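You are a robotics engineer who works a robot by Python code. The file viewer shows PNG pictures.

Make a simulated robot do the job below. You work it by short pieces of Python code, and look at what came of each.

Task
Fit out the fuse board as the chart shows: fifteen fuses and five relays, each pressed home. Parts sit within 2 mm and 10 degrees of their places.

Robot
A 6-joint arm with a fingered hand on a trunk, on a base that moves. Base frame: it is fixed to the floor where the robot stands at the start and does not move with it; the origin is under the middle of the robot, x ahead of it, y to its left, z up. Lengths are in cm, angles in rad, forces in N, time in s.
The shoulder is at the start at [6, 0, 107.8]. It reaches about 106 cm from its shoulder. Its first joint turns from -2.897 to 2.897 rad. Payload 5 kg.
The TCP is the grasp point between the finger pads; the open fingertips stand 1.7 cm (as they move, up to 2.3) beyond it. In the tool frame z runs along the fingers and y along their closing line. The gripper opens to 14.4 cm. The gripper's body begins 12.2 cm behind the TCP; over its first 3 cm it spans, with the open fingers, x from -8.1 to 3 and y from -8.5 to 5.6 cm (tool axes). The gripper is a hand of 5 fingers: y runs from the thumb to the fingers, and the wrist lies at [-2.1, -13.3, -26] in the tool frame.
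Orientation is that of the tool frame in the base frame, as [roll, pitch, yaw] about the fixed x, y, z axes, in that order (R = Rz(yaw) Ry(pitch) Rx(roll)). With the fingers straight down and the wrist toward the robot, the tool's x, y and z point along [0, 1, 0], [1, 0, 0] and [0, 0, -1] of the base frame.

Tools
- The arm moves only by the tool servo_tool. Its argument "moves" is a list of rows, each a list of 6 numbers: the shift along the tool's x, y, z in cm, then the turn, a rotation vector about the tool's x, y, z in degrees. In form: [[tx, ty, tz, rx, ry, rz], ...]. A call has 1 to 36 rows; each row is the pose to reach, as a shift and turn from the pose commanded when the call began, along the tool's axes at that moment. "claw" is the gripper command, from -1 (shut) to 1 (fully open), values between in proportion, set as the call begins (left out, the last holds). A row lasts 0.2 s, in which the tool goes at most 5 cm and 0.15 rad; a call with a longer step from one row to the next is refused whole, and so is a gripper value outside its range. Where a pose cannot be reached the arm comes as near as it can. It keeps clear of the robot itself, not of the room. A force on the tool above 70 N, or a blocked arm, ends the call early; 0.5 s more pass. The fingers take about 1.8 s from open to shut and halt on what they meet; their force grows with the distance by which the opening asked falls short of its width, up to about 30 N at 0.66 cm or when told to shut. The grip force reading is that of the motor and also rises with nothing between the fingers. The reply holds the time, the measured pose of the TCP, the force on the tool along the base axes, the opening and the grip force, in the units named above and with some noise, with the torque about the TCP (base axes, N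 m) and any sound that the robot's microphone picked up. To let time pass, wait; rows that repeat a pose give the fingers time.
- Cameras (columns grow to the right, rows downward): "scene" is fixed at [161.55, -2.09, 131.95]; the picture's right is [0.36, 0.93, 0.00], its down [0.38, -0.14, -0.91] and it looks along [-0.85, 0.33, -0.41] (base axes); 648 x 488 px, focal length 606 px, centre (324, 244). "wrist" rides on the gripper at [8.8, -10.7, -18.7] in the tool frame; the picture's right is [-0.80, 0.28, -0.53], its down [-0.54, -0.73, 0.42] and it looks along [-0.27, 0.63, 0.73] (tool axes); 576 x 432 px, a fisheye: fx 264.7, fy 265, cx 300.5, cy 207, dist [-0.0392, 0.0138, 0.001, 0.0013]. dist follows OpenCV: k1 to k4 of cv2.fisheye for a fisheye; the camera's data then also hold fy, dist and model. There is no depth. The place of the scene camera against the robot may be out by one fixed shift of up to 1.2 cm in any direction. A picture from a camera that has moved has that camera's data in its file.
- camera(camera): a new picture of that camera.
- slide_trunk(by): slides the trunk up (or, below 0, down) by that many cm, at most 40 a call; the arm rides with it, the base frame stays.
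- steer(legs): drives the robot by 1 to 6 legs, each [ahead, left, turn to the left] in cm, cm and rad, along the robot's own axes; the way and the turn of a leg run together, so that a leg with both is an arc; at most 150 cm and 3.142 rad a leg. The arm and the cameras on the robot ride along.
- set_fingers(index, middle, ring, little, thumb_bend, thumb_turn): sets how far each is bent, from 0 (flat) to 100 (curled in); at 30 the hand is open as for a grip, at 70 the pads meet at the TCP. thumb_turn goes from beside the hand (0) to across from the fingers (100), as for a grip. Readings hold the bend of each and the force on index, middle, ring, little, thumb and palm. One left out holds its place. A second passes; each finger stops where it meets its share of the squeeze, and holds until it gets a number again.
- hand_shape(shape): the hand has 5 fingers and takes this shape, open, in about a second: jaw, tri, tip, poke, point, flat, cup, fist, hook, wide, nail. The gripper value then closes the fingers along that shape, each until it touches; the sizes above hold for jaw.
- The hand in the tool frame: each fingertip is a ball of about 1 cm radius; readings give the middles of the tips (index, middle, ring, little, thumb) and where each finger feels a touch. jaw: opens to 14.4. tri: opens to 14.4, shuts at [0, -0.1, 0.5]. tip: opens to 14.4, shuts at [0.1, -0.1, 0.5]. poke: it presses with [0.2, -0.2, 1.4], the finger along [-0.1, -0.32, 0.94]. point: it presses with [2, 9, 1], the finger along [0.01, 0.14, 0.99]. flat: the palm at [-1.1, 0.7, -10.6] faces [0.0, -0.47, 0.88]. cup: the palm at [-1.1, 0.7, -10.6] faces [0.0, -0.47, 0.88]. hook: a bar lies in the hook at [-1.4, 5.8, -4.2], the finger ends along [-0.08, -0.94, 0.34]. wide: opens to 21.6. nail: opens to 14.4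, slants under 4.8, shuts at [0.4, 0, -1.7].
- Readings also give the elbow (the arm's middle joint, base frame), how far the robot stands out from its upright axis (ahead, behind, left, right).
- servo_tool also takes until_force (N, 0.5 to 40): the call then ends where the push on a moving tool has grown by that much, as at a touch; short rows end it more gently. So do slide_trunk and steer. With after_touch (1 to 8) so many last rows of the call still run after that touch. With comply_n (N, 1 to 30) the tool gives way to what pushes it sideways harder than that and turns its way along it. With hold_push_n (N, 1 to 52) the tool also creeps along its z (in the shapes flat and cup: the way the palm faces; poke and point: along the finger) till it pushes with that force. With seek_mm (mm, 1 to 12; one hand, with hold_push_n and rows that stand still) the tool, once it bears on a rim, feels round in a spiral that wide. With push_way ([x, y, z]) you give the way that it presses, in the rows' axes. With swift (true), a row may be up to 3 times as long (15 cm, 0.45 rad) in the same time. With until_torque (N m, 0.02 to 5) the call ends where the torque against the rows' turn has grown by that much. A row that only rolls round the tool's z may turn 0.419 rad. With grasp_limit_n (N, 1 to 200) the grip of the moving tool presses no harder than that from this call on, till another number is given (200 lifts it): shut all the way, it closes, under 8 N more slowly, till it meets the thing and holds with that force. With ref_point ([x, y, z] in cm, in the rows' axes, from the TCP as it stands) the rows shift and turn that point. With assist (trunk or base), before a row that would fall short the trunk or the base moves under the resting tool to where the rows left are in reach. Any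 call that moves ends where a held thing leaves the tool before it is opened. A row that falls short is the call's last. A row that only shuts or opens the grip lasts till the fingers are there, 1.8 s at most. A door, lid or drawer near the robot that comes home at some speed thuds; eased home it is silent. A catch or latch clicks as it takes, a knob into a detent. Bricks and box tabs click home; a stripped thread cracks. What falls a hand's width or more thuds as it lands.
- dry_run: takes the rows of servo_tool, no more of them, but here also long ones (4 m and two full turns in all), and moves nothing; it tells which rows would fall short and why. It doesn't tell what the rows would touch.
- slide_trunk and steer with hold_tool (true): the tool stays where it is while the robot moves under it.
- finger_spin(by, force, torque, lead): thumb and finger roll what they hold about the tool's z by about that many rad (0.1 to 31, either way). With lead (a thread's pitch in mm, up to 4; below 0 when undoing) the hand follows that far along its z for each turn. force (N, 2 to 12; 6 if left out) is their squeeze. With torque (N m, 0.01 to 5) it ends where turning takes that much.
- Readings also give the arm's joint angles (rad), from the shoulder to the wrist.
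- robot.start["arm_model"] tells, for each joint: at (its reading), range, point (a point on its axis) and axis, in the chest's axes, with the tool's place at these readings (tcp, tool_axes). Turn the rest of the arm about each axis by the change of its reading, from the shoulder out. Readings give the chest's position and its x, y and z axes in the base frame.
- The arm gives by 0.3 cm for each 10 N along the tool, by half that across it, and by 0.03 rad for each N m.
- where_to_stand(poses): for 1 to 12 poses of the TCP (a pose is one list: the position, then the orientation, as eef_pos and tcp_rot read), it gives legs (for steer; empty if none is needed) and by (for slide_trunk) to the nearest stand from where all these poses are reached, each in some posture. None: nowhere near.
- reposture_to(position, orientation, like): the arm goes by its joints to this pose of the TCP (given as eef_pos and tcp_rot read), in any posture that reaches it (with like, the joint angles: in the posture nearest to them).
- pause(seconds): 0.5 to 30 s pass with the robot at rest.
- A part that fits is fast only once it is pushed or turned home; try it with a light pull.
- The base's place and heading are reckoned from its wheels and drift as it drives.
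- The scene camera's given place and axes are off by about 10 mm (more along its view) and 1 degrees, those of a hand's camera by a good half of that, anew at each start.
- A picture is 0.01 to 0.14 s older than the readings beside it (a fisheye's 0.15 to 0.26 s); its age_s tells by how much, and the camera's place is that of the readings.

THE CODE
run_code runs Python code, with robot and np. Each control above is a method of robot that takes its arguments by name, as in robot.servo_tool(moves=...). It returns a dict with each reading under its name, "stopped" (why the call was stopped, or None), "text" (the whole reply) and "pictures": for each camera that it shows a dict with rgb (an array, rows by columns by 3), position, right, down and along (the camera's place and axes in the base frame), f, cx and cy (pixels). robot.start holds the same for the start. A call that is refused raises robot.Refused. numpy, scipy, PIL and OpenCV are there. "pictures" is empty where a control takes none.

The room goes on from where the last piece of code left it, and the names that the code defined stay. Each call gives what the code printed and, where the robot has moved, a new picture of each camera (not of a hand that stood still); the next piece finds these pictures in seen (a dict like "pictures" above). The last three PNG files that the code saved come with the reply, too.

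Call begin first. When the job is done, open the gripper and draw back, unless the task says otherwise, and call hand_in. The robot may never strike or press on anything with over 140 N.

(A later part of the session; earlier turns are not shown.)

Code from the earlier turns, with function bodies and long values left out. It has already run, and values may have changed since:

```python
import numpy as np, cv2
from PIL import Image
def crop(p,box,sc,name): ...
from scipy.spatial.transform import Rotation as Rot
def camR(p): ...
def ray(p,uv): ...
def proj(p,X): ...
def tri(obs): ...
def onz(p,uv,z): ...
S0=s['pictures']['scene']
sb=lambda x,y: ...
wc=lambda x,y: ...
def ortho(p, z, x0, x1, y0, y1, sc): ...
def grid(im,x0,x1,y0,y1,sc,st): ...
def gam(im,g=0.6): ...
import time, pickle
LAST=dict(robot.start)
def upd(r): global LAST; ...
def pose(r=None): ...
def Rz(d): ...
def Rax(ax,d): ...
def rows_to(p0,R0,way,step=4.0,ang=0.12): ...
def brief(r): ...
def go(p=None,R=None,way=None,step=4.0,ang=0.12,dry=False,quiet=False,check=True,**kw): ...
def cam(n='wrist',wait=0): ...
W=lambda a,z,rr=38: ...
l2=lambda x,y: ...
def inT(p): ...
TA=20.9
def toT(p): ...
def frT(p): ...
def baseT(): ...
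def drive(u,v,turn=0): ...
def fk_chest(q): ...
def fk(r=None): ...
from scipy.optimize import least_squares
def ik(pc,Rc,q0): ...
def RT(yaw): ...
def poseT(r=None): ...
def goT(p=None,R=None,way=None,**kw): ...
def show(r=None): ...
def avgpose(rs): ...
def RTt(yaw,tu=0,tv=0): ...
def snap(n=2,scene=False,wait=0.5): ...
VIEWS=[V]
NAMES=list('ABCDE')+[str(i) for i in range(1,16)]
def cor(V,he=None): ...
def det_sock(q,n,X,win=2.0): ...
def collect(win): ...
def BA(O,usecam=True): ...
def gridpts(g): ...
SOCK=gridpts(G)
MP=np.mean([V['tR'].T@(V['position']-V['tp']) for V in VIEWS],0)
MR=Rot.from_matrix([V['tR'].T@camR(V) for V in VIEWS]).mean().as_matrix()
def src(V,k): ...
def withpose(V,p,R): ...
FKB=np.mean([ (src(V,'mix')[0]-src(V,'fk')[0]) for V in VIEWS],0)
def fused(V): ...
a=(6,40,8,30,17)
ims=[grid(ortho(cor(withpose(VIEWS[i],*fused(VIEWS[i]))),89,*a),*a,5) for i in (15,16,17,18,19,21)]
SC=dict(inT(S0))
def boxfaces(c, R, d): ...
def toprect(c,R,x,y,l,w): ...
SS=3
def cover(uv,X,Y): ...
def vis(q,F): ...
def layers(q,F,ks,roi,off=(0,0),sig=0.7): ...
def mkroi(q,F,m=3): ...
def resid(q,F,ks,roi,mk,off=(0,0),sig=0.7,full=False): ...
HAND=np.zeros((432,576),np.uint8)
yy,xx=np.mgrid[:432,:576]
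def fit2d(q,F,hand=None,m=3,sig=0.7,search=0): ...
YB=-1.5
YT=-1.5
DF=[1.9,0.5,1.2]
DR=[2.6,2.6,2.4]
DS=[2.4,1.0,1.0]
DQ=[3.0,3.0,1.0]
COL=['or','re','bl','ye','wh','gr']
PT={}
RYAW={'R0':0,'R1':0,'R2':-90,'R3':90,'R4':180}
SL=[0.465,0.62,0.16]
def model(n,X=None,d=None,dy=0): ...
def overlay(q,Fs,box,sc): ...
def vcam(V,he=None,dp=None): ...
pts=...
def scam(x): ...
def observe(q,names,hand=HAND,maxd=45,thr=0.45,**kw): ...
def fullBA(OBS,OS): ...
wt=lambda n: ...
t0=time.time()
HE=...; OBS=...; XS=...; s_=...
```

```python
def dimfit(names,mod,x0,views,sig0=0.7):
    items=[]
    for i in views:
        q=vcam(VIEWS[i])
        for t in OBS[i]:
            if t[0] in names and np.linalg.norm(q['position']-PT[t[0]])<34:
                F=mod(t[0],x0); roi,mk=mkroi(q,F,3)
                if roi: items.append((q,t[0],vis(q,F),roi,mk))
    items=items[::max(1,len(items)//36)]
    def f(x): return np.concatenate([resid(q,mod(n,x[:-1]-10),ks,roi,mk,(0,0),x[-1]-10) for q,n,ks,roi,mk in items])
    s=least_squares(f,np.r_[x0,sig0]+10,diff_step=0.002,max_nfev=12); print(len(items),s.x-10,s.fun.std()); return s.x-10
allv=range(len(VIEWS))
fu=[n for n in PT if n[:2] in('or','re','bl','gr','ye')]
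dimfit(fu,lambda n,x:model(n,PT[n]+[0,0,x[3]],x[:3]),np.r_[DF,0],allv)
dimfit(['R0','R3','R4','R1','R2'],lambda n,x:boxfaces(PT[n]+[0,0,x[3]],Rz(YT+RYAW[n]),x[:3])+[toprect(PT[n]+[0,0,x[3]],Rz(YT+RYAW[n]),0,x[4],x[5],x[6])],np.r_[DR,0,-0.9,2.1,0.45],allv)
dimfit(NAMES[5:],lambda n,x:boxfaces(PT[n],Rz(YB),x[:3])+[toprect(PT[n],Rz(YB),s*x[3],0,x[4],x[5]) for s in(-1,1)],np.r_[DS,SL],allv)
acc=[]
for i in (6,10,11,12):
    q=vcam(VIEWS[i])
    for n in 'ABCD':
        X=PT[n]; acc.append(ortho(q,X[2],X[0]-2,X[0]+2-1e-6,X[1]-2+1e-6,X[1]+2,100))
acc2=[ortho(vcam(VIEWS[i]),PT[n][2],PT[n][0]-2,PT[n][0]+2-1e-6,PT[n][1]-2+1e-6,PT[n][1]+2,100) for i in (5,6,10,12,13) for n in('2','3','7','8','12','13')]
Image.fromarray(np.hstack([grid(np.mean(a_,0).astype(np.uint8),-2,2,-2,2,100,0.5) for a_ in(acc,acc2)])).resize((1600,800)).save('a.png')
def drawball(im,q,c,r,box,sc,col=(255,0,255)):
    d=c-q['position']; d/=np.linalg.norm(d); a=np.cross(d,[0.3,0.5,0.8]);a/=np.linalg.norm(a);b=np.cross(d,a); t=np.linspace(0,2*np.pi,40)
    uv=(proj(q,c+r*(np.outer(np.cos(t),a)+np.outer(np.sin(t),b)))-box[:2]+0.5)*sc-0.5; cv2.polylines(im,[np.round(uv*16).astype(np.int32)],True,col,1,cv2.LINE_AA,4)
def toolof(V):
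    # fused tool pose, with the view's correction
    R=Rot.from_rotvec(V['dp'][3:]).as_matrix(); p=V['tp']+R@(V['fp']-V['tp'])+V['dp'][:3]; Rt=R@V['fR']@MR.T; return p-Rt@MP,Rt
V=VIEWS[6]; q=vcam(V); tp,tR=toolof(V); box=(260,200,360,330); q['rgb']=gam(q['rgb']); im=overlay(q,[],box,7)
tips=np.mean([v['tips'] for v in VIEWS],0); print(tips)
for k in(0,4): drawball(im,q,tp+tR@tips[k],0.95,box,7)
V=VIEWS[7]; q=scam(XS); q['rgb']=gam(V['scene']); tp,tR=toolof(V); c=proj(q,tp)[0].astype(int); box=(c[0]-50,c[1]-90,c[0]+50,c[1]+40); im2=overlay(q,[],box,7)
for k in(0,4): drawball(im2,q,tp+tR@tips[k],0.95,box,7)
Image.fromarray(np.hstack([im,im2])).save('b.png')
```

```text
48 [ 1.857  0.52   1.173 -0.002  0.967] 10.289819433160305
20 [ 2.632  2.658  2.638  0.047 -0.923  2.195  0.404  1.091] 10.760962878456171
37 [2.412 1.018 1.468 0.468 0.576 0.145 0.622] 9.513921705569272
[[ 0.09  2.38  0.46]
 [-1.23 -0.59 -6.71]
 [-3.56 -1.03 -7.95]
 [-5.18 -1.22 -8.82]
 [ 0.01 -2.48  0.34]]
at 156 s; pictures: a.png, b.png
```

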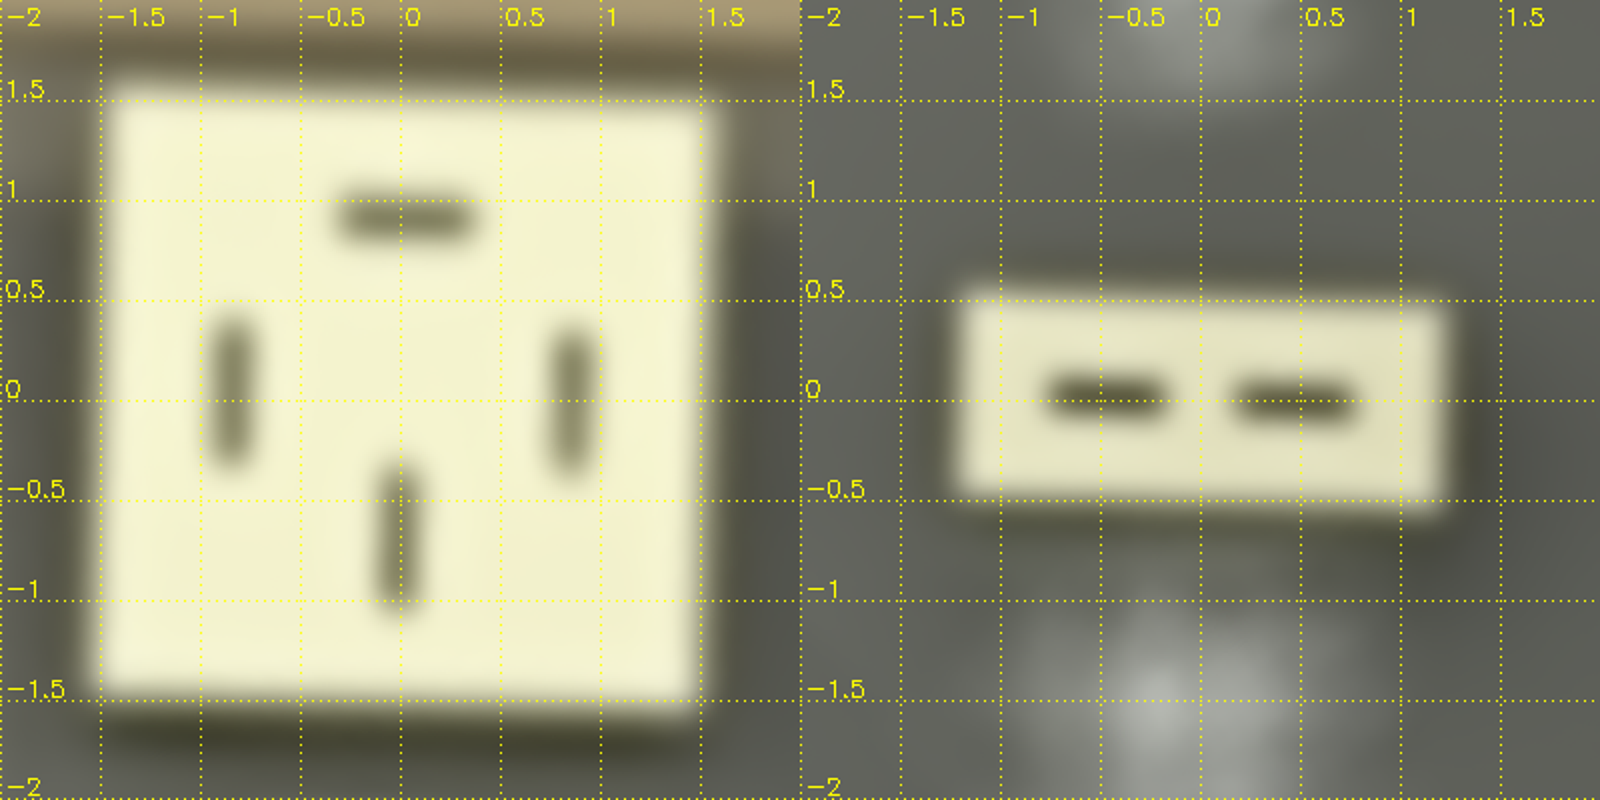

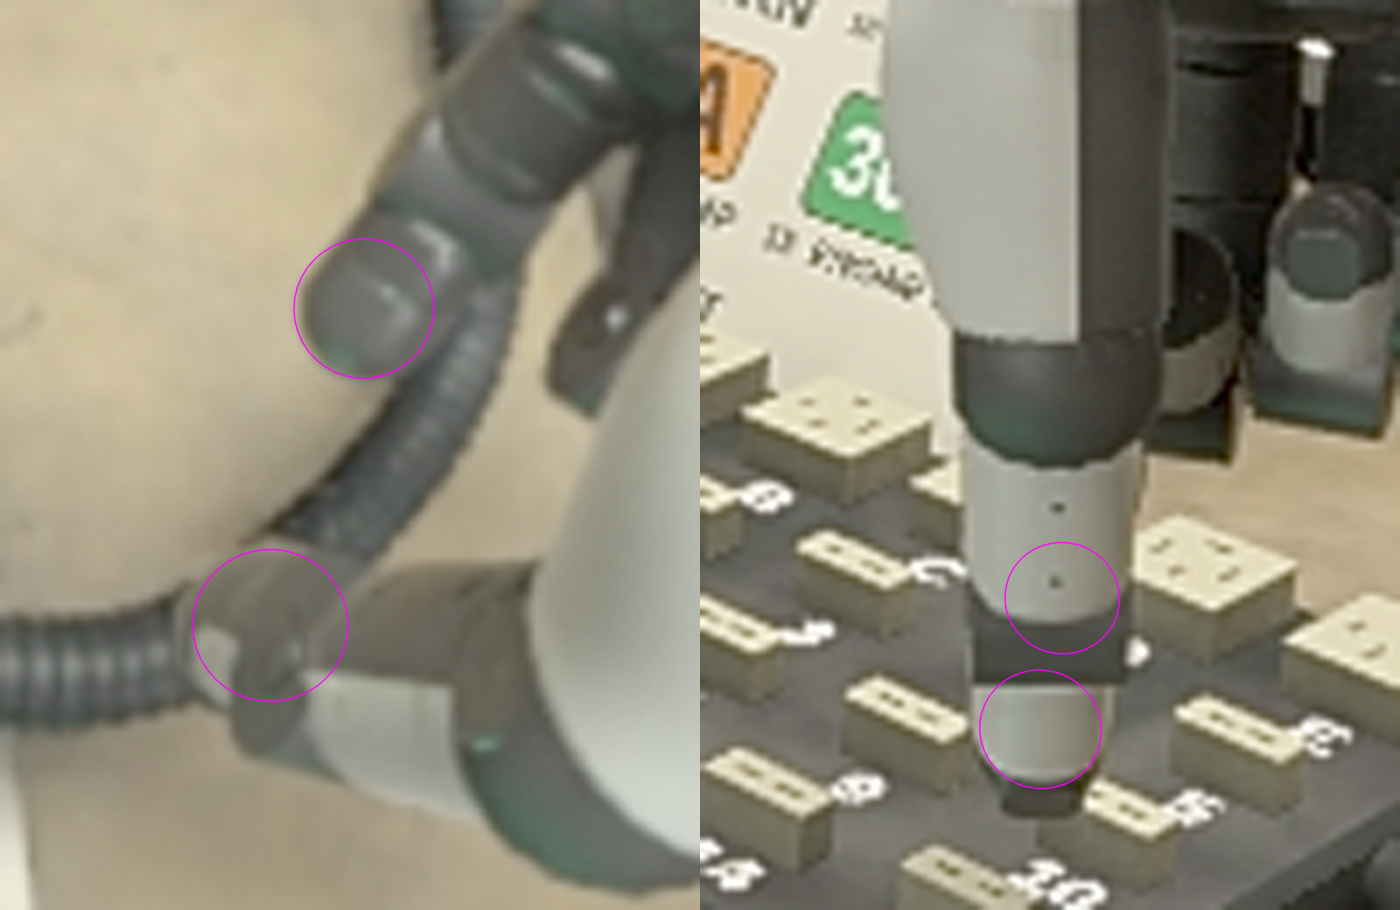

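```python
DF=[1.9,0.51,1.2]; DR=[2.65,2.65,2.6]; DS=[2.4,1.0,1.2]; SL=[0.468,0.58,0.15]
def sceneof(V): 
    q=scam(XS); q['rgb']=V['scene']; return q
def handview(V,extra=[],sc=8,g=0.65,balls=True,w=45,h=50):
    tp,tR=toolof(V); out=[]
    for q in(vcam(V),sceneof(V)):
        q=dict(q); q['rgb']=gam(q['rgb'],g); c=proj(q,tp+tR@[0,0,0.8])[0].astype(int); box=(c[0]-w,max(0,c[1]-h),c[0]+w,max(0,c[1]-h)+2*h); im=overlay(q,extra,box,sc)
        if balls:
            for k in(0,4): drawball(im,q,tp+tR@V['tips'][k],0.95,box,sc,(0,255,255))
        out.append(im)
    return np.hstack(out)
def snap2(n=1,scene=True,wait=0.5):
    V=snap(n,scene,wait); V['fp'],V['fR']=fused(V); V['dp']=np.zeros(6); return V
goT([62,6,104],-55,claw=-0.82)
V=snap2(2); print(V['tips'],V['gap']); Image.fromarray(handview(V)).save('a.png')
upd(robot.servo_tool(moves=[[0]*6],claw=-0.94))
V=snap2(2); print(V['tips'],V['gap']); Image.fromarray(handview(V)).save('b.png')
```

```text
t 158.5 p [ 61.97   6.16 104.08] rv [ -0.2   0.3 -54.7] F [0.4 0.3 0. ] gap 1.17 gf 0.1 stop None {}
[[ 0.13  1.54  0.63]
 [-1.28 -0.51 -6.59]
 [-3.49 -1.   -7.75]
 [-5.23 -1.21 -8.71]
 [ 0.06 -1.8   0.42]] 1.17
[[ 0.19  1.23  0.64]
 [-1.25 -0.56 -6.75]
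 [-3.49 -1.   -7.75]
 [-5.08 -1.12 -8.8 ]
 [ 0.01 -1.35  0.34]] 0.32
at 162 s; pictures: scene, wrist, a.png, b.png
```

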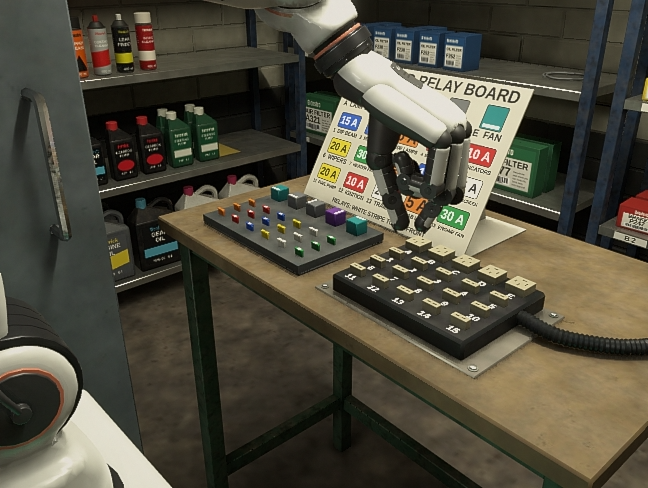

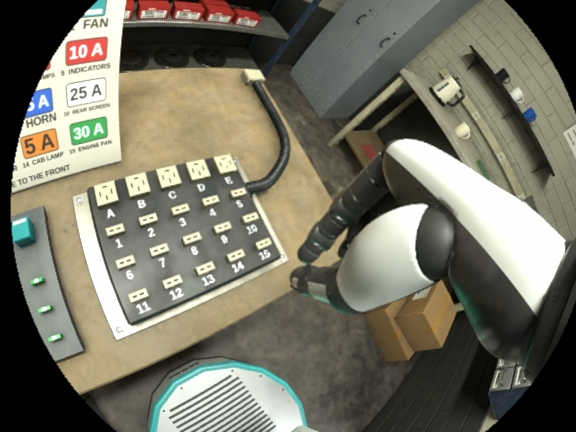

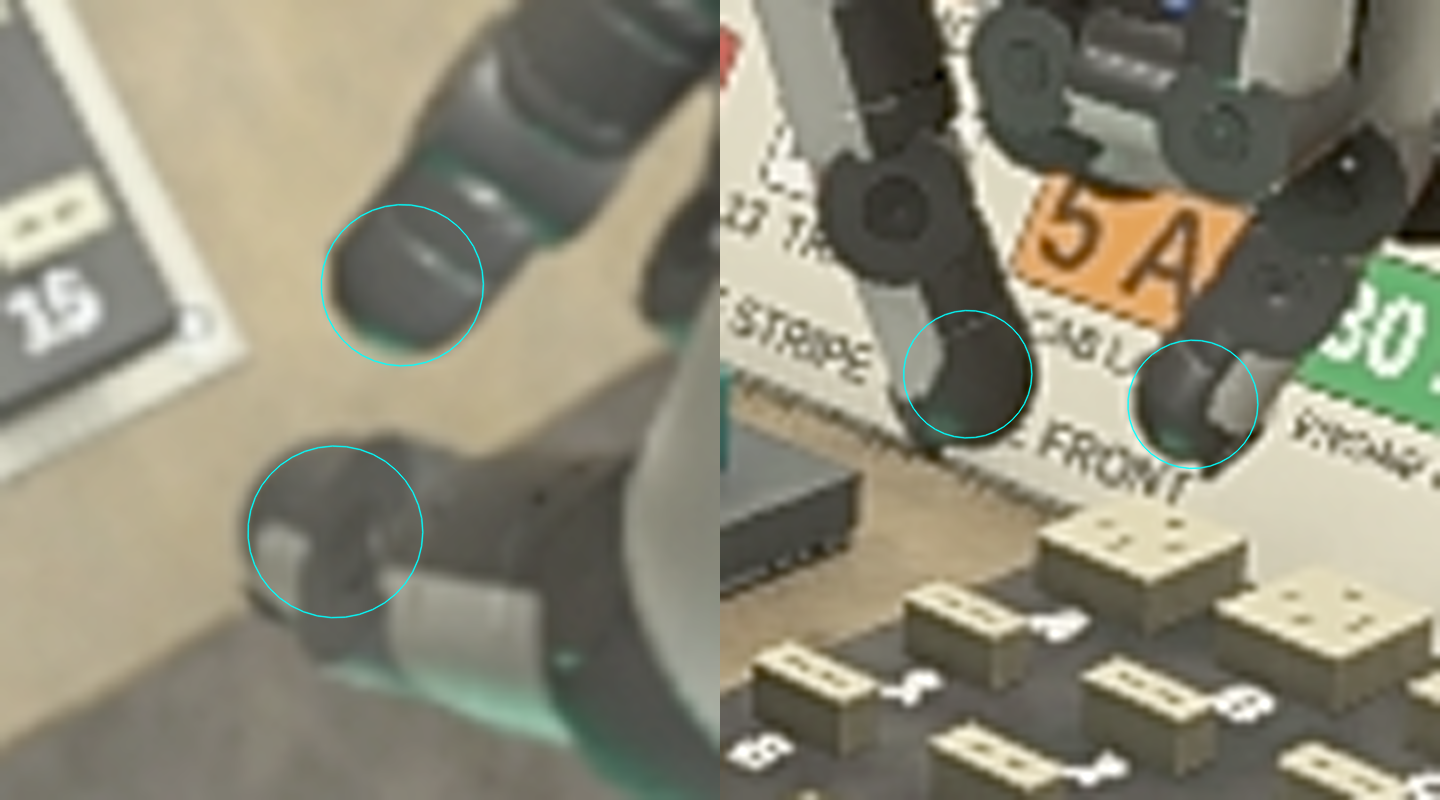

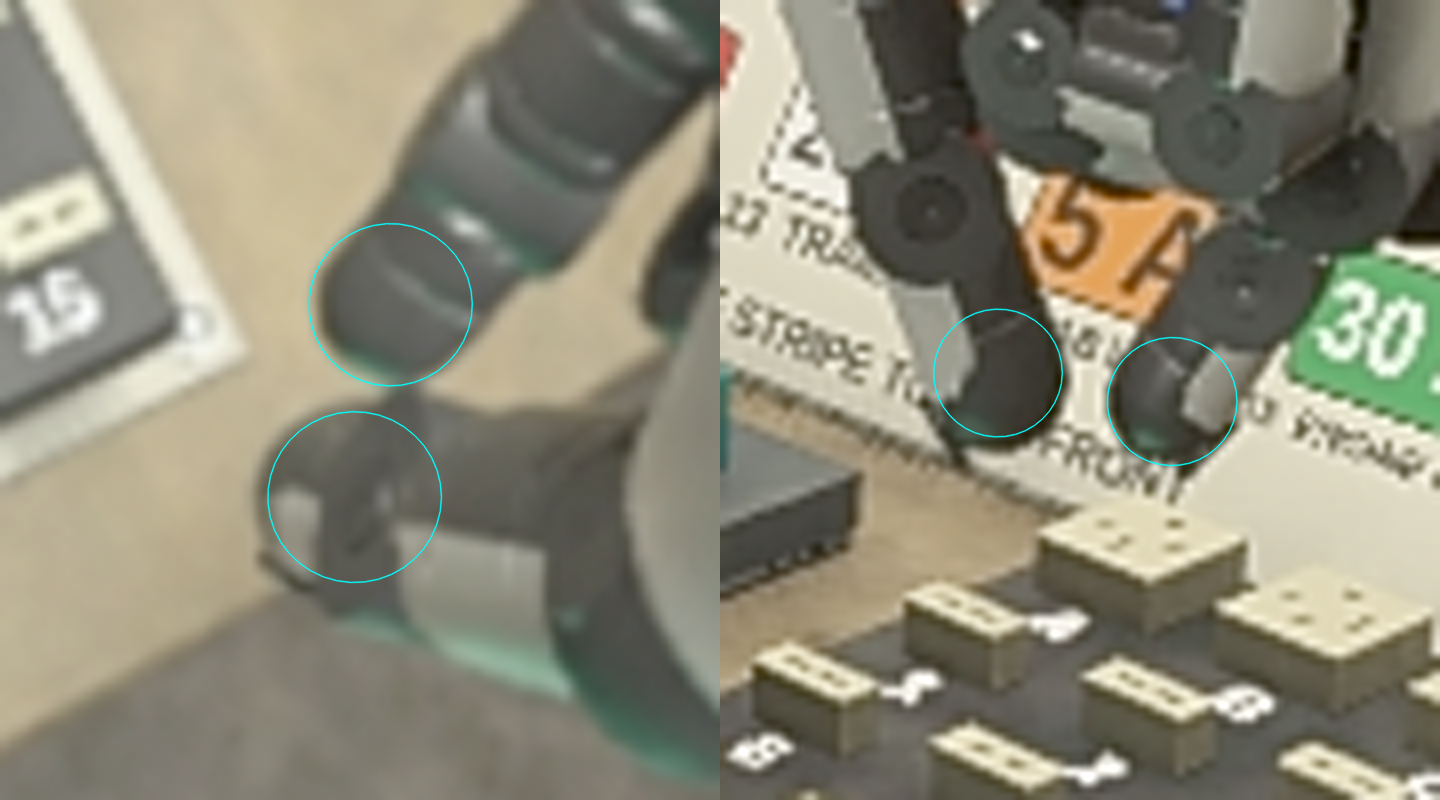

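```python
# regular grids
def regular(names,loc):
    P=np.array([PT[n] for n in names]); L=np.array(loc,float)
    s=least_squares(lambda x:((L*0.999)@Rz(x[3]).T+x[:3]-P).ravel(),[0,0,0,0]); return s.x
gb=regular(NAMES[5:],[[(i%5-2)*4.7,(1-i//5)*4.2,0] for i in range(15)]); YB=gb[3]
for i,n in enumerate(NAMES): PT[n]=gb[:3]+Rz(YB)@np.array([(i%5-2)*4.7,[9.41,4.2,0,-4.2][i//5],0])*0.999
fn=[c+str(r) for c in COL for r in range(3)]
gt=regular(fn,[[(i//3-2.5)*4.7,(i%3-1)*3.506,0] for i in range(18)]); YT=gt[3]
for i,n in enumerate(fn): PT[n]=gt[:3]+Rz(YT)@np.array([(i//3-2.5)*4.7,(i%3-1)*3.506,0])*0.999
for i in range(5): PT['R%d'%i]=gt[:3]+Rz(YT)@np.array([(i-2)*5.6,10.01,1.24])*0.999
print(gb,gt)
RS=[(0.02,0.9,0.68,0.16),(-0.85,0.02,0.16,0.68),(0.85,0.0,0.16,0.68),(0,-0.7,0.16,0.68)]
_m0=model
def model(n,X=None,d=None,dy=0):
    F=_m0(n,X,d,dy)
    if n in NAMES[:5]: F=F+[toprect(PT[n] if X is None else X,Rz(YB),*s) for s in RS]
    return F
LIVE=set(PT)
def handmask(V,held=0):
    q=vcam(V); tp,tR=toolof(V); m=HAND.copy()
    for k,back in((0,[0,2,-3]),(4,[0,-1.2,-3])):
        a=proj(q,tp+tR@V['tips'][k])[0]; b=proj(q,tp+tR@(V['tips'][k]+back))[0]; cv2.line(m,tuple(int(t) for t in a),tuple(int(t) for t in b),1,32)
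    if held: cv2.circle(m,tuple(int(t) for t in proj(q,tp+tR@[0,0,1.3])[0]),held,1,-1)
    return m
def locate(V,held=0,verbose=False,maxn=14):
    hm=handmask(V,held); tp,_=toolof(V)
    names=sorted([n for n in LIVE if np.linalg.norm(PT[n]-tp)<30],key=lambda n:np.linalg.norm((PT[n]-tp+[2,2,0])[:2]))
    q=vcam(V); O=[]
    for n in names:
        O+=observe(q,[n],hm,42,sig=0.8)
        if len(O)>=maxn: break
    V['O']=O
    if not O: print('no features'); return toolof(V)
    X=np.array([PT[t[0]] for t in O]); U=np.array([t[1] for t in O]); w=np.array([0.2 if (t[0] in NAMES[:5] or t[0][:2]=='wh' or t[0][0]=='R') else 0.1 for t in O])[:,None]
    s=least_squares(lambda dp:np.r_[((proj(vcam(V,None,dp),X)-U)/w).ravel(),dp/np.r_[[0.04]*3,[0.0007]*3]],V['dp'],loss='soft_l1',f_scale=1.5,x_scale='jac')
    V['dp']=s.x; V['rms']=(proj(vcam(V),X)-U).std()
    if verbose: print('n',len(O),'rms %.2f'%V['rms'],'dp',V['dp'][:3],np.degrees(V['dp'][3:]))
    return toolof(V)
def rel(p0,R0,way,step=4.0,ang=0.12,**kw):
    # relative move, reckoned from a known pose (p0,R0) in bench axes
    return upd(robot.servo_tool(moves=rows_to(p0,R0,way,step,ang),**kw))
def rvd(R,R0): return np.degrees(Rot.from_matrix(R@R0.T).as_rotvec())
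goT([62,12,98],0)
for cl in(-0.92,-0.62):
    T=[];Gp=[]
    for i in range(10):
        r=upd(robot.servo_tool(moves=[[0,0,0.3*(-1)**i,0,0,0]],claw=cl)); T.append(r['fingertips']); Gp.append(r['finger_gap'])
    T=np.array(T)[1:]; print(cl,np.mean(Gp[1:]),T.mean(0)[[0,4]].ravel(),T.std(0)[[0,4]].ravel())
V=snap2(1,False); p,R=locate(V,verbose=True)
tg=np.array([62,12,97.]); cmd=p.copy(); cR=R.copy()
for d in([0,0,0],[0.05,0,0],[0.1,0,0],[0.1,0.05,0],[0.1,0.1,0],[0.1,0.1,-1],[0,0,0],[4,0,0],[0,0,0],[0,0,3],[0,0,0]):
    rel(cmd,cR,[(tg+d,RT(0))]); cmd=tg+d; cR=RT(0)
    V=snap2(1,False); p,R=locate(V); print(d,p-cmd,rvd(R,RT(0)),'read',V['tp']-cmd,len(V['O']),round(V['rms'],2))
```

```text
[57.65  15.386 90.775 -1.463] [23.651 14.663 89.334 -1.49 ]
t 163.7 p [62.14 11.96 97.81] rv [-0.3 -0.1  0. ] F [ 0.2 -0.6  0.6] gap 0.32 gf 0.0 stop None {}
-0.92 0.44 [ 0.19  1.23  0.64  0.   -1.43  0.41] [0. 0. 0. 0. 0. 0.]
-0.62 2.4 [ 0.07  2.23  0.57  0.   -2.41  0.44] [0. 0. 0. 0. 0. 0.]
n 14 rms 0.07 dp [-0.036 -0.008  0.013] [-0.01  -0.005  0.017]
[0, 0, 0] [-0.01 -0.07  0.04] [ 0.095 -0.217 -0.155] read [ 0.046 -0.161  0.11 ] 14 0.06
[0.05, 0, 0] [-0.059 -0.068  0.041] [ 0.096 -0.213 -0.158] read [-0.004 -0.161  0.11 ] 14 0.06
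[0.1, 0, 0] [-0.025 -0.009  0.019] [ 0.114 -0.23  -0.158] read [-0.122  0.025 -0.04 ] 14 0.07
[0.1, 0.05, 0] [-0.04   0.001  0.05 ] [ 0.125 -0.236 -0.156] read [ 0.02   0.039 -0.01 ] 14 0.07
[0.1, 0.1, 0] [-0.054 -0.005  0.024] [ 0.113 -0.252 -0.153] read [-0.117 -0.034 -0.07 ] 14 0.06
[0.1, 0.1, -1] [-0.054 -0.027  0.028] [ 0.092 -0.227 -0.179] read [-0.069  0.119 -0.16 ] 14 0.06
[0, 0, 0] [-0.03  -0.051  0.022] [ 0.083 -0.237 -0.153] read [ 0.019  0.02  -0.05 ] 14 0.06
[4, 0, 0] [-0.117 -0.06   0.11 ] [ 0.073 -0.244 -0.15 ] read [-0.1   -0.049  0.11 ] 14 0.06
[0, 0, 0] [-0.139 -0.059  0.061] [ 0.108 -0.285 -0.136] read [-0.21  -0.074 -0.02 ] 14 0.06
[0, 0, 3] [-0.076 -0.07   0.066] [ 0.094 -0.289 -0.122] read [-0.143 -0.068 -0.01 ] 14 0.07
[0, 0, 0] [ 0.041 -0.106  0.13 ] [ 0.112 -0.233 -0.156] read [ 0.058 -0.102  0.08 ] 14 0.06
at 187 s; pictures: scene, wrist
```

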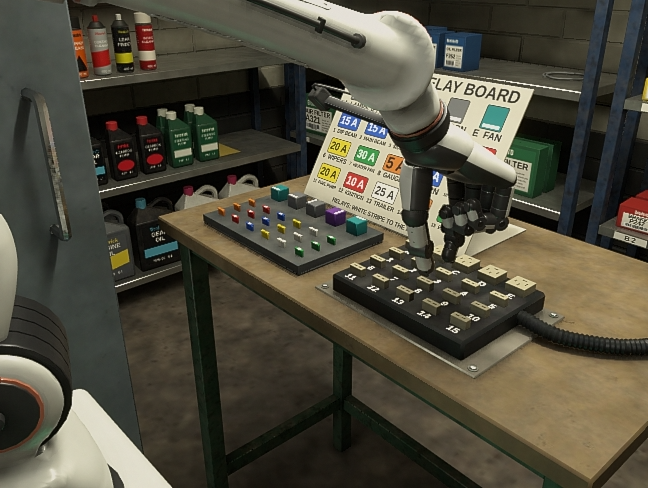

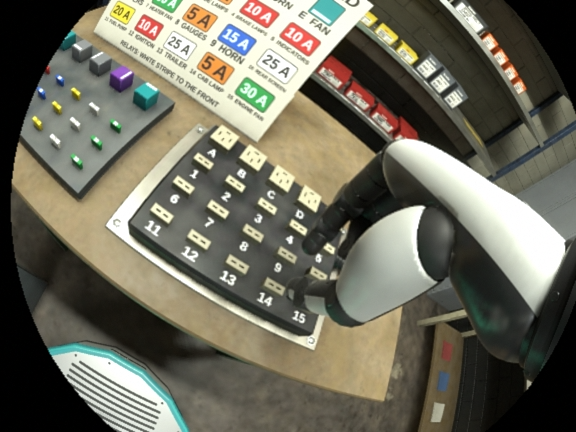

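```python
CUR=[None,None]
def look(held=0,scene=False,verbose=False):
    global VL
    VL=snap2(1,scene); p,R=locate(VL,held,verbose); CUR[0],CUR[1]=p,R; return p,R
def mv(p=None,R=None,way=None,step=4.0,ang=0.12,check=False,**kw):
    p0,R0=CUR
    if way is None: way=[(p0 if p is None else np.array(p,float),R0 if R is None else R)]
    if check:
        t=robot.dry_run(moves=rows_to(p0,R0,way,step,ang))['text']
        if not t.startswith('every row'): raise Exception(t)
    r=rel(p0,R0,way,step,ang,**kw)
    pm,Rm=poseT(r)
    if r['stopped'] or np.linalg.norm(pm-way[-1][0])>0.5 or 'hold_push_n' in kw or 'comply_n' in kw: CUR[0],CUR[1]=pm,Rm
    else: CUR[0],CUR[1]=np.array(way[-1][0],float),way[-1][1]
    return r
def settle(p,R,held=0,tol=0.035,n=4,scene=False,verbose=True):
    for i in range(n):
        a,b=look(held,scene); e=a-p; er=rvd(b,R)
        if np.abs(e[:2]).max()<tol and abs(e[2])<2*tol and np.abs(er).max()<0.4: break
        if i<n-1: mv(p,R)
    if verbose: print('settle',i,e.round(3),er.round(2),len(VL['O']),round(VL.get('rms',9),2))
    return a,b
def force(t=0.6):
    r=upd(robot.pause(seconds=t)); return Rz(-TA)@np.array(r['mean force'])
look()
R0_=RT(YT)
mv(way=[([50,12,98],R0_),([33.0,14.4,95],R0_)],claw=-0.92,check=True)
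settle(np.array([33.0,14.4,92.0]),R0_)
print(force())
r=mv([33.0,14.4,89.0],step=0.15,until_force=2.5); show(); print(r['text'])
print(force()); p,R=look(scene=True,verbose=True); print(p,rvd(R,R0_))
Image.fromarray(handview(VL)).save('a.png')
mv(p+[0,0,3])
```

```text
settle 1 [ 0.027 -0.013  0.061] [-0.11 -0.   -0.01] 14 0.14
[ 0.108 -0.138 -0.14 ]
t 196.2 p [33.16 14.37 89.92] rv [-0.1  0.  -1.6] F [ 0.1  0.9 -0.5] gap 0.55 gf 0.0 stop stopped in row 18: the force on the tool changed by as much as was asked; the commanded pose now lies on the row's line, as far along as the tool got {}
clock: 196.2
eef_pos: [72.25, 30.27, 89.92]
tcp_rot: [-3.14, 0.0, -2.804]
ft_force: [-0.2, 0.9, -0.5]
wrist_torque: [-0.01, 0.0, 0.02]
finger_gap: 0.55
finger_force: 0.0
shape: tip
bend: [67.0, 93.0, 95.0, 96.0, 68.0, 100.0]
finger forces: [0.3, 0.1, 0.1, 0.0, 0.0, 0.0]
fingertips: [[0.05, 1.31, 0.66], [-1.18, -0.65, -6.66], [-3.49, -1.0, -7.75], [-5.24, -1.23, -8.76], [-0.07, -1.44, 0.45]]
touch: [[0.51, 1.54, 1.84], -, -, -, -]
joint angles: [-0.394, 0.03, 0.0, 2.072, -0.689, 0.581, 0.684]
elbow: [104.61, -8.34, 133.32]
joints allow a turn about the tool's z of: [3.491, -0.175]
trunk travel left (down, up): [-39.0, 20.0]
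robot x, y, heading: [110.21, -17.58, 1.938]
stands out: [64.4, 31.9, 31.9, 31.9]
chest position: [109.96, -17.79, 98.15]
chest axes: [[-0.36, 0.933, -0.0007], [-0.933, -0.36, -0.0008], [-0.001, 0.0003, 1.0]]
stopped in row 18: the force on the tool changed by as much as was asked; the commanded pose now lies on the row's line, as far along as the tool got
[-0.135 -0.045  0.11 ]
n 14 rms 0.16 dp [-0.08   0.02  -0.006] [-0.02   0.024  0.062]
[33.091 14.433 89.852] [-0.106  0.041 -0.025]
at 198 s; pictures: scene, wrist, a.png
```

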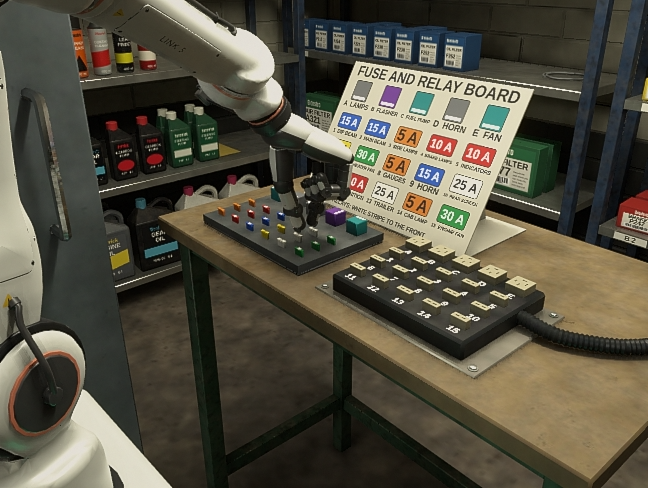

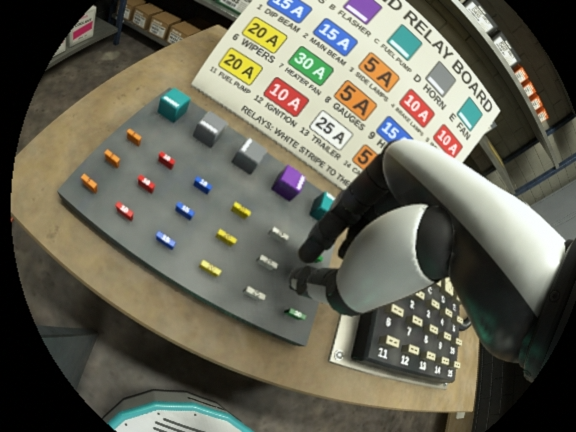

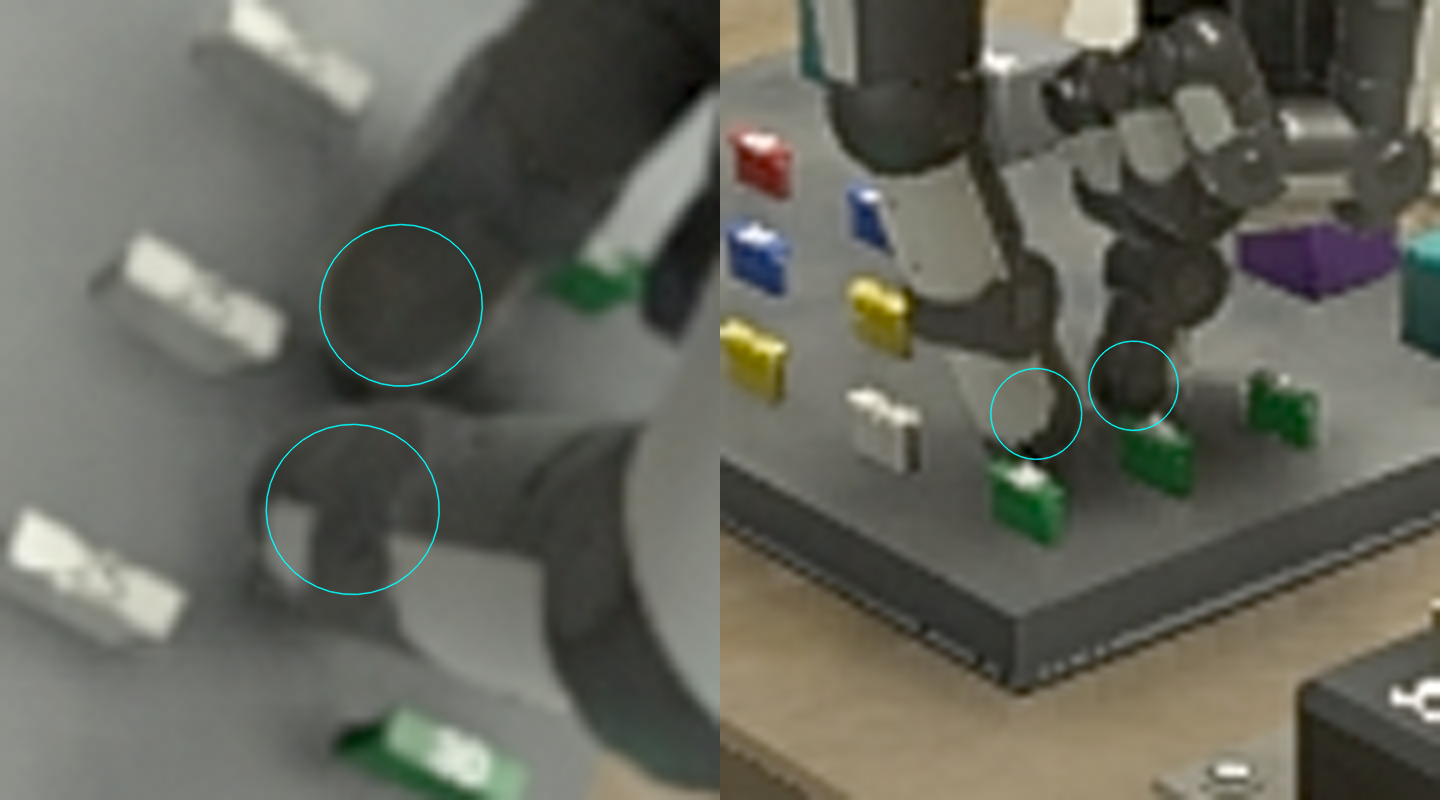

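```python
def align(d):
    d=np.array(d,float); d/=np.linalg.norm(d); ax=np.cross(d,[0,1,0]); return Rot.from_rotvec(ax/np.linalg.norm(ax)*np.arccos(d[1])).as_matrix()
TT=[]
for i in range(8):
    upd(robot.servo_tool(moves=[[0]*6],claw=-0.84)); r=upd(robot.servo_tool(moves=[[0]*6]*2,claw=-0.915)); TT.append(np.r_[np.array(r['fingertips'])[[0,4]].ravel(),r['finger_gap']])
TT=np.array(TT); print(TT.mean(0),TT.std(0))
dline=TT.mean(0)[:3]-TT.mean(0)[3:6]; RC=align(dline); print(dline,np.degrees(Rot.from_matrix(RC).as_rotvec()))
RG=RT(YT)@RC
look(); settle(np.array([33.1,14.4,91.0]),RG)
for z in (90.1,89.95,89.85,89.75,89.65,89.55):
    r=mv([33.1,14.4,z],step=0.3); F=force(); p,R=look(); print(z,p,F,LAST['finger forces'],LAST.get('touch'),np.array(LAST['fingertips'])[[0,4]].ravel())
    CUR[0]=np.array([33.1,14.4,z]); CUR[1]=RG
    if F[2]>5: break
mv([33.1,14.4,93])
```

```text
[ 0.146  1.074  0.526  0.026 -1.149  0.359  0.601] [0.075 0.262 0.11  0.046 0.183 0.079 0.081]
[0.12  2.223 0.168] [-4.306  0.     3.085]
settle 3 [-0.019 -0.07  -0.079] [ 0.56 -0.11  0.44] 14 0.13
90.1 [33.119 14.402 90.105] [ 0.09  -0.045  0.04 ] [0.1, 0.1, 0.0, 0.0, 0.0, 0.0] None [ 0.11  1.26  0.62  0.01 -1.38  0.39]
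89.95 [33.115 14.389 89.965] [0.052 0.023 1.39 ] [0.0, 0.0, 0.0, 0.1, 1.4, 0.0] [None, None, None, None, [0.44, -1.92, 1.77]] [ 0.11  1.26  0.62  0.01 -1.38  0.39]
89.85 [33.1   14.365 89.931] [ 0.26  -0.442  3.21 ] [0.1, 0.0, 0.0, 0.1, 3.5, 0.0] [None, None, None, None, [0.56, -1.89, 1.64]] [ 0.11  1.26  0.62  0.01 -1.38  0.39]
89.75 [33.115 14.384 89.932] [ 0.65  -0.205  3.21 ] [0.1, 0.0, 0.1, 0.0, 3.2, 0.0] [None, None, None, None, [0.45, -1.92, 1.71]] [ 0.11  1.26  0.62  0.01 -1.38  0.39]
89.65 [33.049 14.414 89.968] [ 1.441 -0.796  7.07 ] [0.1, 0.1, 0.0, 0.1, 6.5, 0.0] [None, None, None, None, [0.43, -1.88, 1.78]] [ 0.11  1.26  0.62  0.01 -1.38  0.39]
at 225 s; pictures: scene, wrist
```

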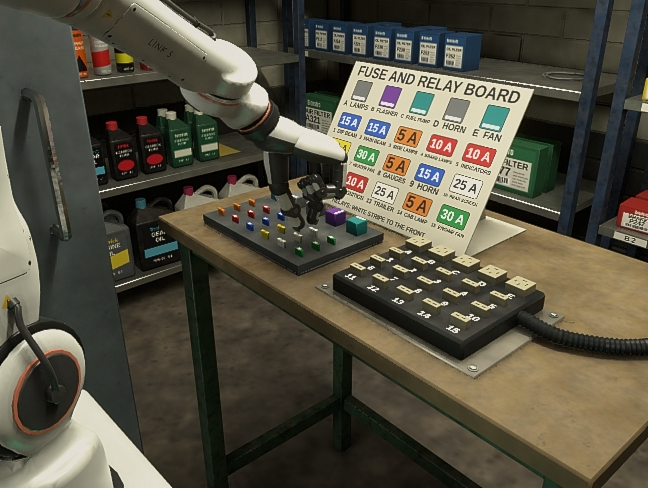

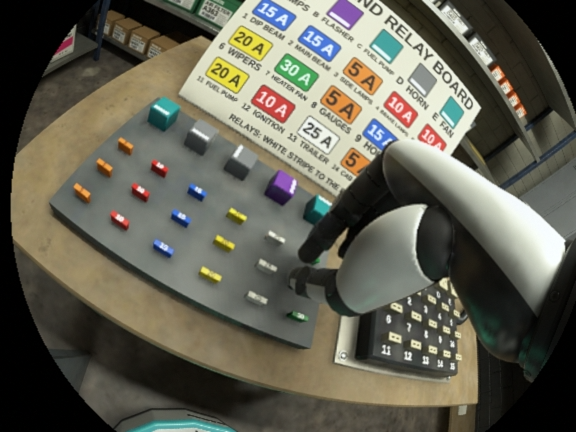

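```python
RC=align([0.14,2.64,0.14]); RG=RT(YT)@RC
PIN=np.array([0.08,0.03,0.0])
def tcp_for(X,R,off): return np.array(X)-R@np.array(off)
def fingers(r=None):
    r=r or LAST; return 'gap %.2f gf %.1f ff %s tips %s touch %s'%(r['finger_gap'],r['finger_force'],[r['finger forces'][k] for k in(0,4)],np.array(r['fingertips'])[[0,4]].ravel(),[r['touch'][k] for k in(0,4)] if r.get('touch') else None)
n='gr0'; X=PT[n]
g=tcp_for(X,RG,PIN+[0,0,0.60]); print(g)
look(); mv(g+[0,0,3],RG,claw=-0.82); LIVE.discard(n)
settle(g+[0,0,1.6],RG)
mv(g+[0,0,0.3],RG,step=0.5); settle(g+[0,0,0.02],RG,scene=True); print(force(),fingers())
im1=handview(VL,[model(n)],balls=False,w=35,h=35,sc=10)
r=mv(claw=-1,grasp_limit_n=7); print(force(1.0),fingers())
look(scene=True,verbose=True); print(CUR[0]-g)
im2=handview(VL,[model(n)],balls=False,w=35,h=35,sc=10)
Image.fromarray(np.vstack([im1,im2])).save('a.png')
```

```text
[35.37  10.788 89.931]
settle 1 [ 0.014 -0.024  0.036] [-0.08 -0.03 -0.12] 14 0.14
settle 3 [ 0.029  0.029 -0.012] [ 0.46 -0.01 -0.12] 14 0.15
[ 0.541 -0.014  2.77 ] gap 0.98 gf 0.1 ff [0.0, 2.9] tips [ 0.12  1.64  0.61  0.   -1.77  0.46] touch [None, [0.32, -2.19, 1.79]]
[-0.194 -0.675  1.16 ] gap 0.00 gf 7.5 ff [7.2, 8.2] tips [ 0.19  0.96  0.62  0.06 -1.2   0.35] touch [[0.05, 0.26, 0.53], [0.07, -0.45, 0.71]]
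n 14 rms 0.13 dp [-0.06  -0.028  0.037] [-0.024 -0.003  0.002]
[ 0.032  0.027 -0.016]
at 236 s; pictures: scene, wrist, a.png
```

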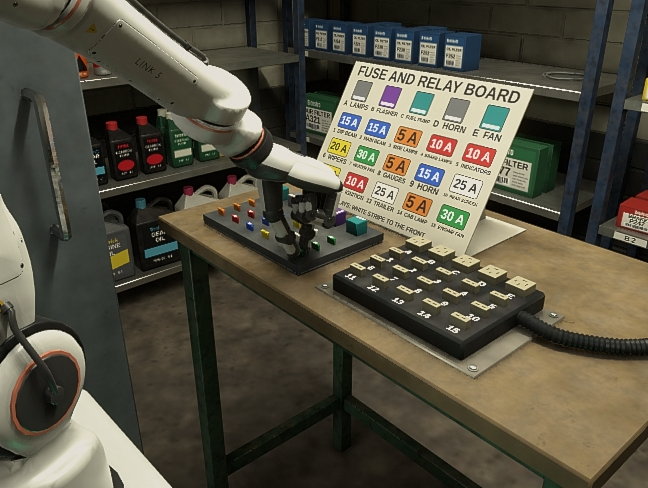

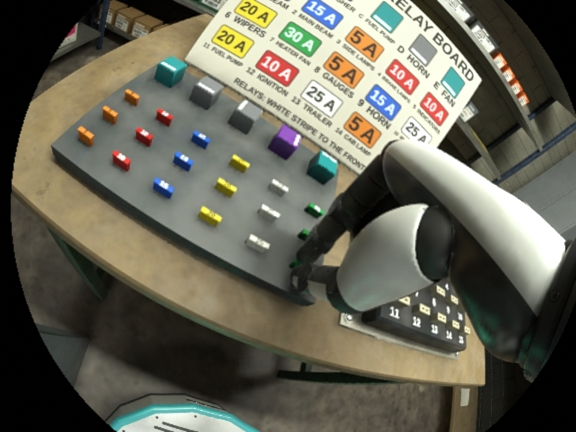

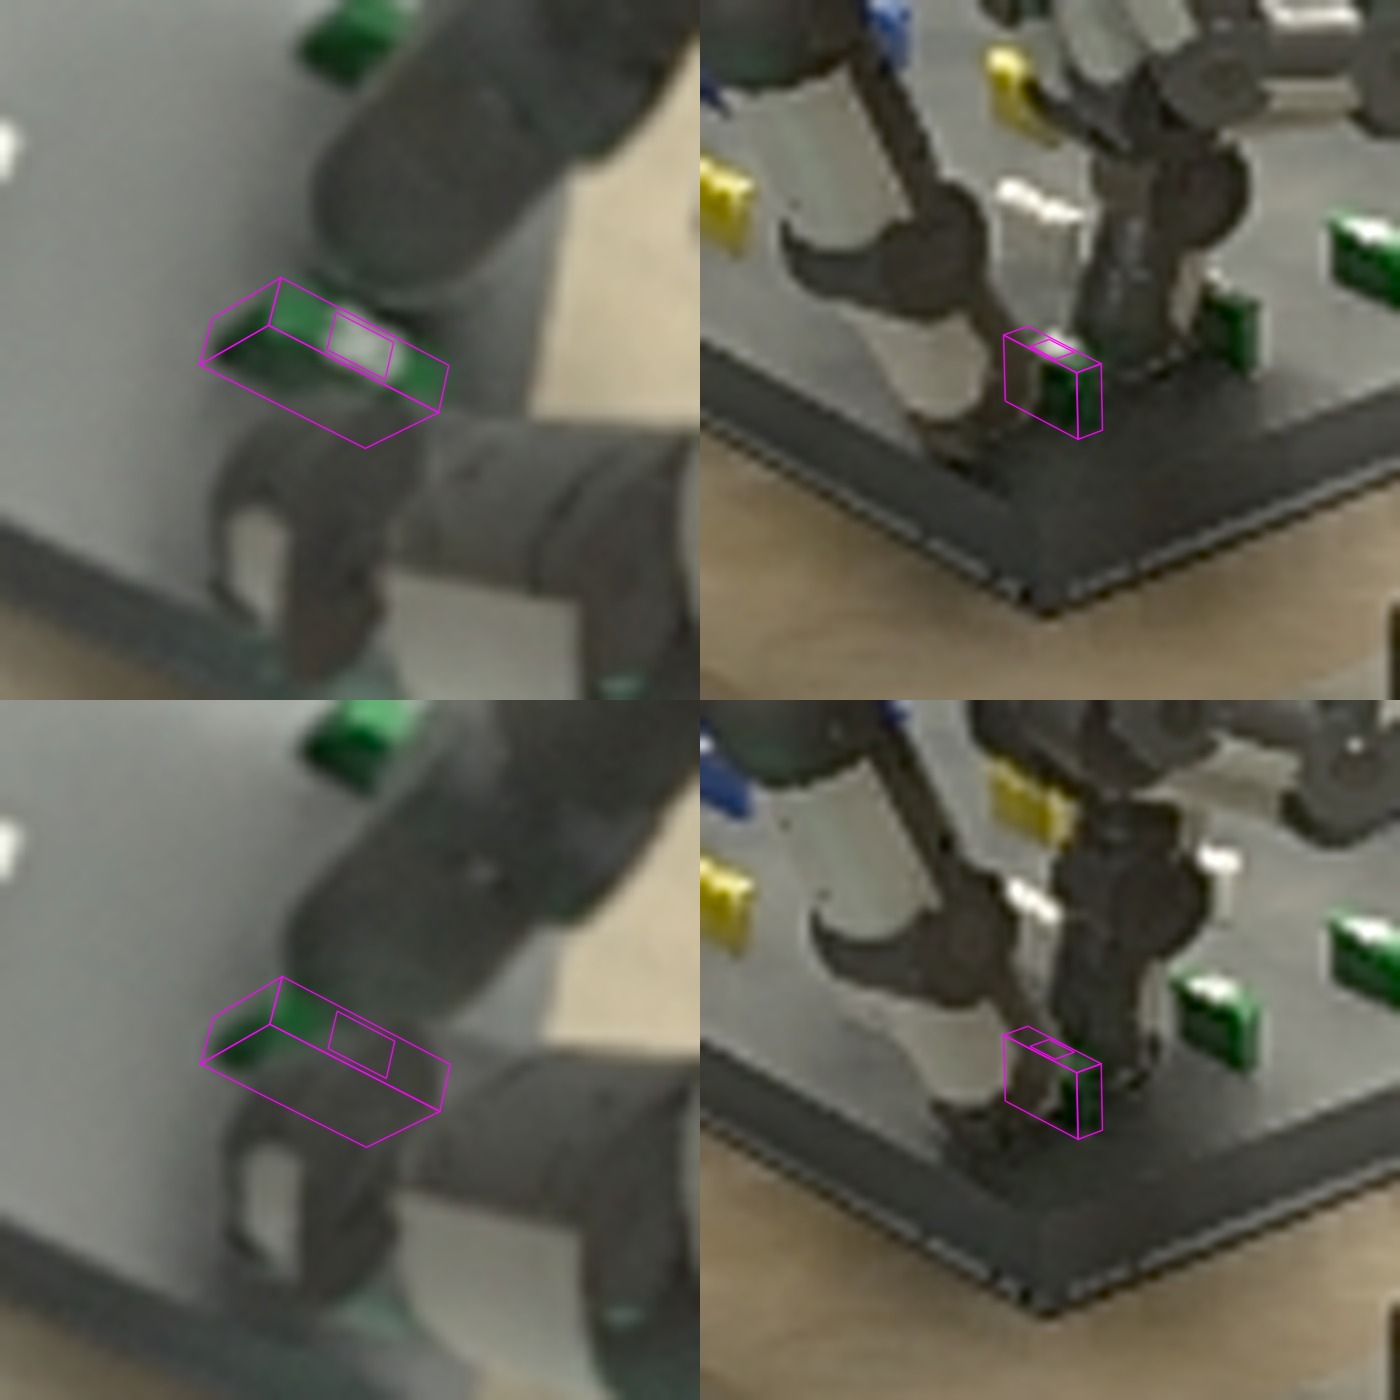

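```python
p0=CUR[0].copy(); HELD=(CUR[1].T@(PT['gr0']-CUR[0]), CUR[1].T@Rz(YT)); print(HELD[0])
for dz in (0.3,0.7,1.5):
    r=mv(p0+[0,0,dz],step=0.2); print(dz,force(),fingers(),r['stopped'])
def heldF(V,d=None,blades=True):
    tp,tR=toolof(V); c=tp+tR@HELD[0]; R=tR@HELD[1]; F=boxfaces(c,R,d or DF)
    if blades and d is None:
        for s in(-1,1): F+=boxfaces(c+R@[s*0.468,0,-1.22],R,[0.52,0.07,0.65])
    return F
mv(p0+[0,0,3.5],step=0.6); look(held=14,scene=True,verbose=True); print(fingers())
Image.fromarray(np.vstack([handview(VL,[],balls=False,w=25,h=25,sc=14),handview(VL,[heldF(VL)],balls=False,w=25,h=25,sc=14)])).save('a.png')
```

```text
[ 0.11  -0.004  0.583]
0.3 [ 0.471 -0.169 -0.01 ] gap 0.05 gf 7.4 ff [7.1, 7.0] tips [ 0.19  0.96  0.62  0.06 -1.2   0.35] touch [[0.25, 0.25, 0.64], [0.07, -0.36, 0.54]] None
0.7 [-0.249 -0.119 -0.06 ] gap 0.05 gf 7.6 ff [7.1, 7.1] tips [ 0.19  0.96  0.62  0.06 -1.2   0.35] touch [[0.26, 0.15, 0.56], [0.16, -0.44, 0.62]] None
1.5 [ 0.172  0.031 -0.11 ] gap 0.05 gf 6.8 ff [7.0, 7.0] tips [ 0.19  0.96  0.62  0.06 -1.2   0.35] touch [[0.25, 0.26, 0.53], [0.08, -0.36, 0.58]] None
n 14 rms 0.14 dp [0.047 0.007 0.006] [-0.034 -0.002 -0.022]
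gap 0.00 gf 7.4 ff [6.6, 6.6] tips [ 0.19  0.96  0.62  0.22 -1.27  0.45] touch [[0.2, 0.18, 0.67], [0.21, -0.33, 0.68]]
at 242 s; pictures: scene, wrist, a.png
```

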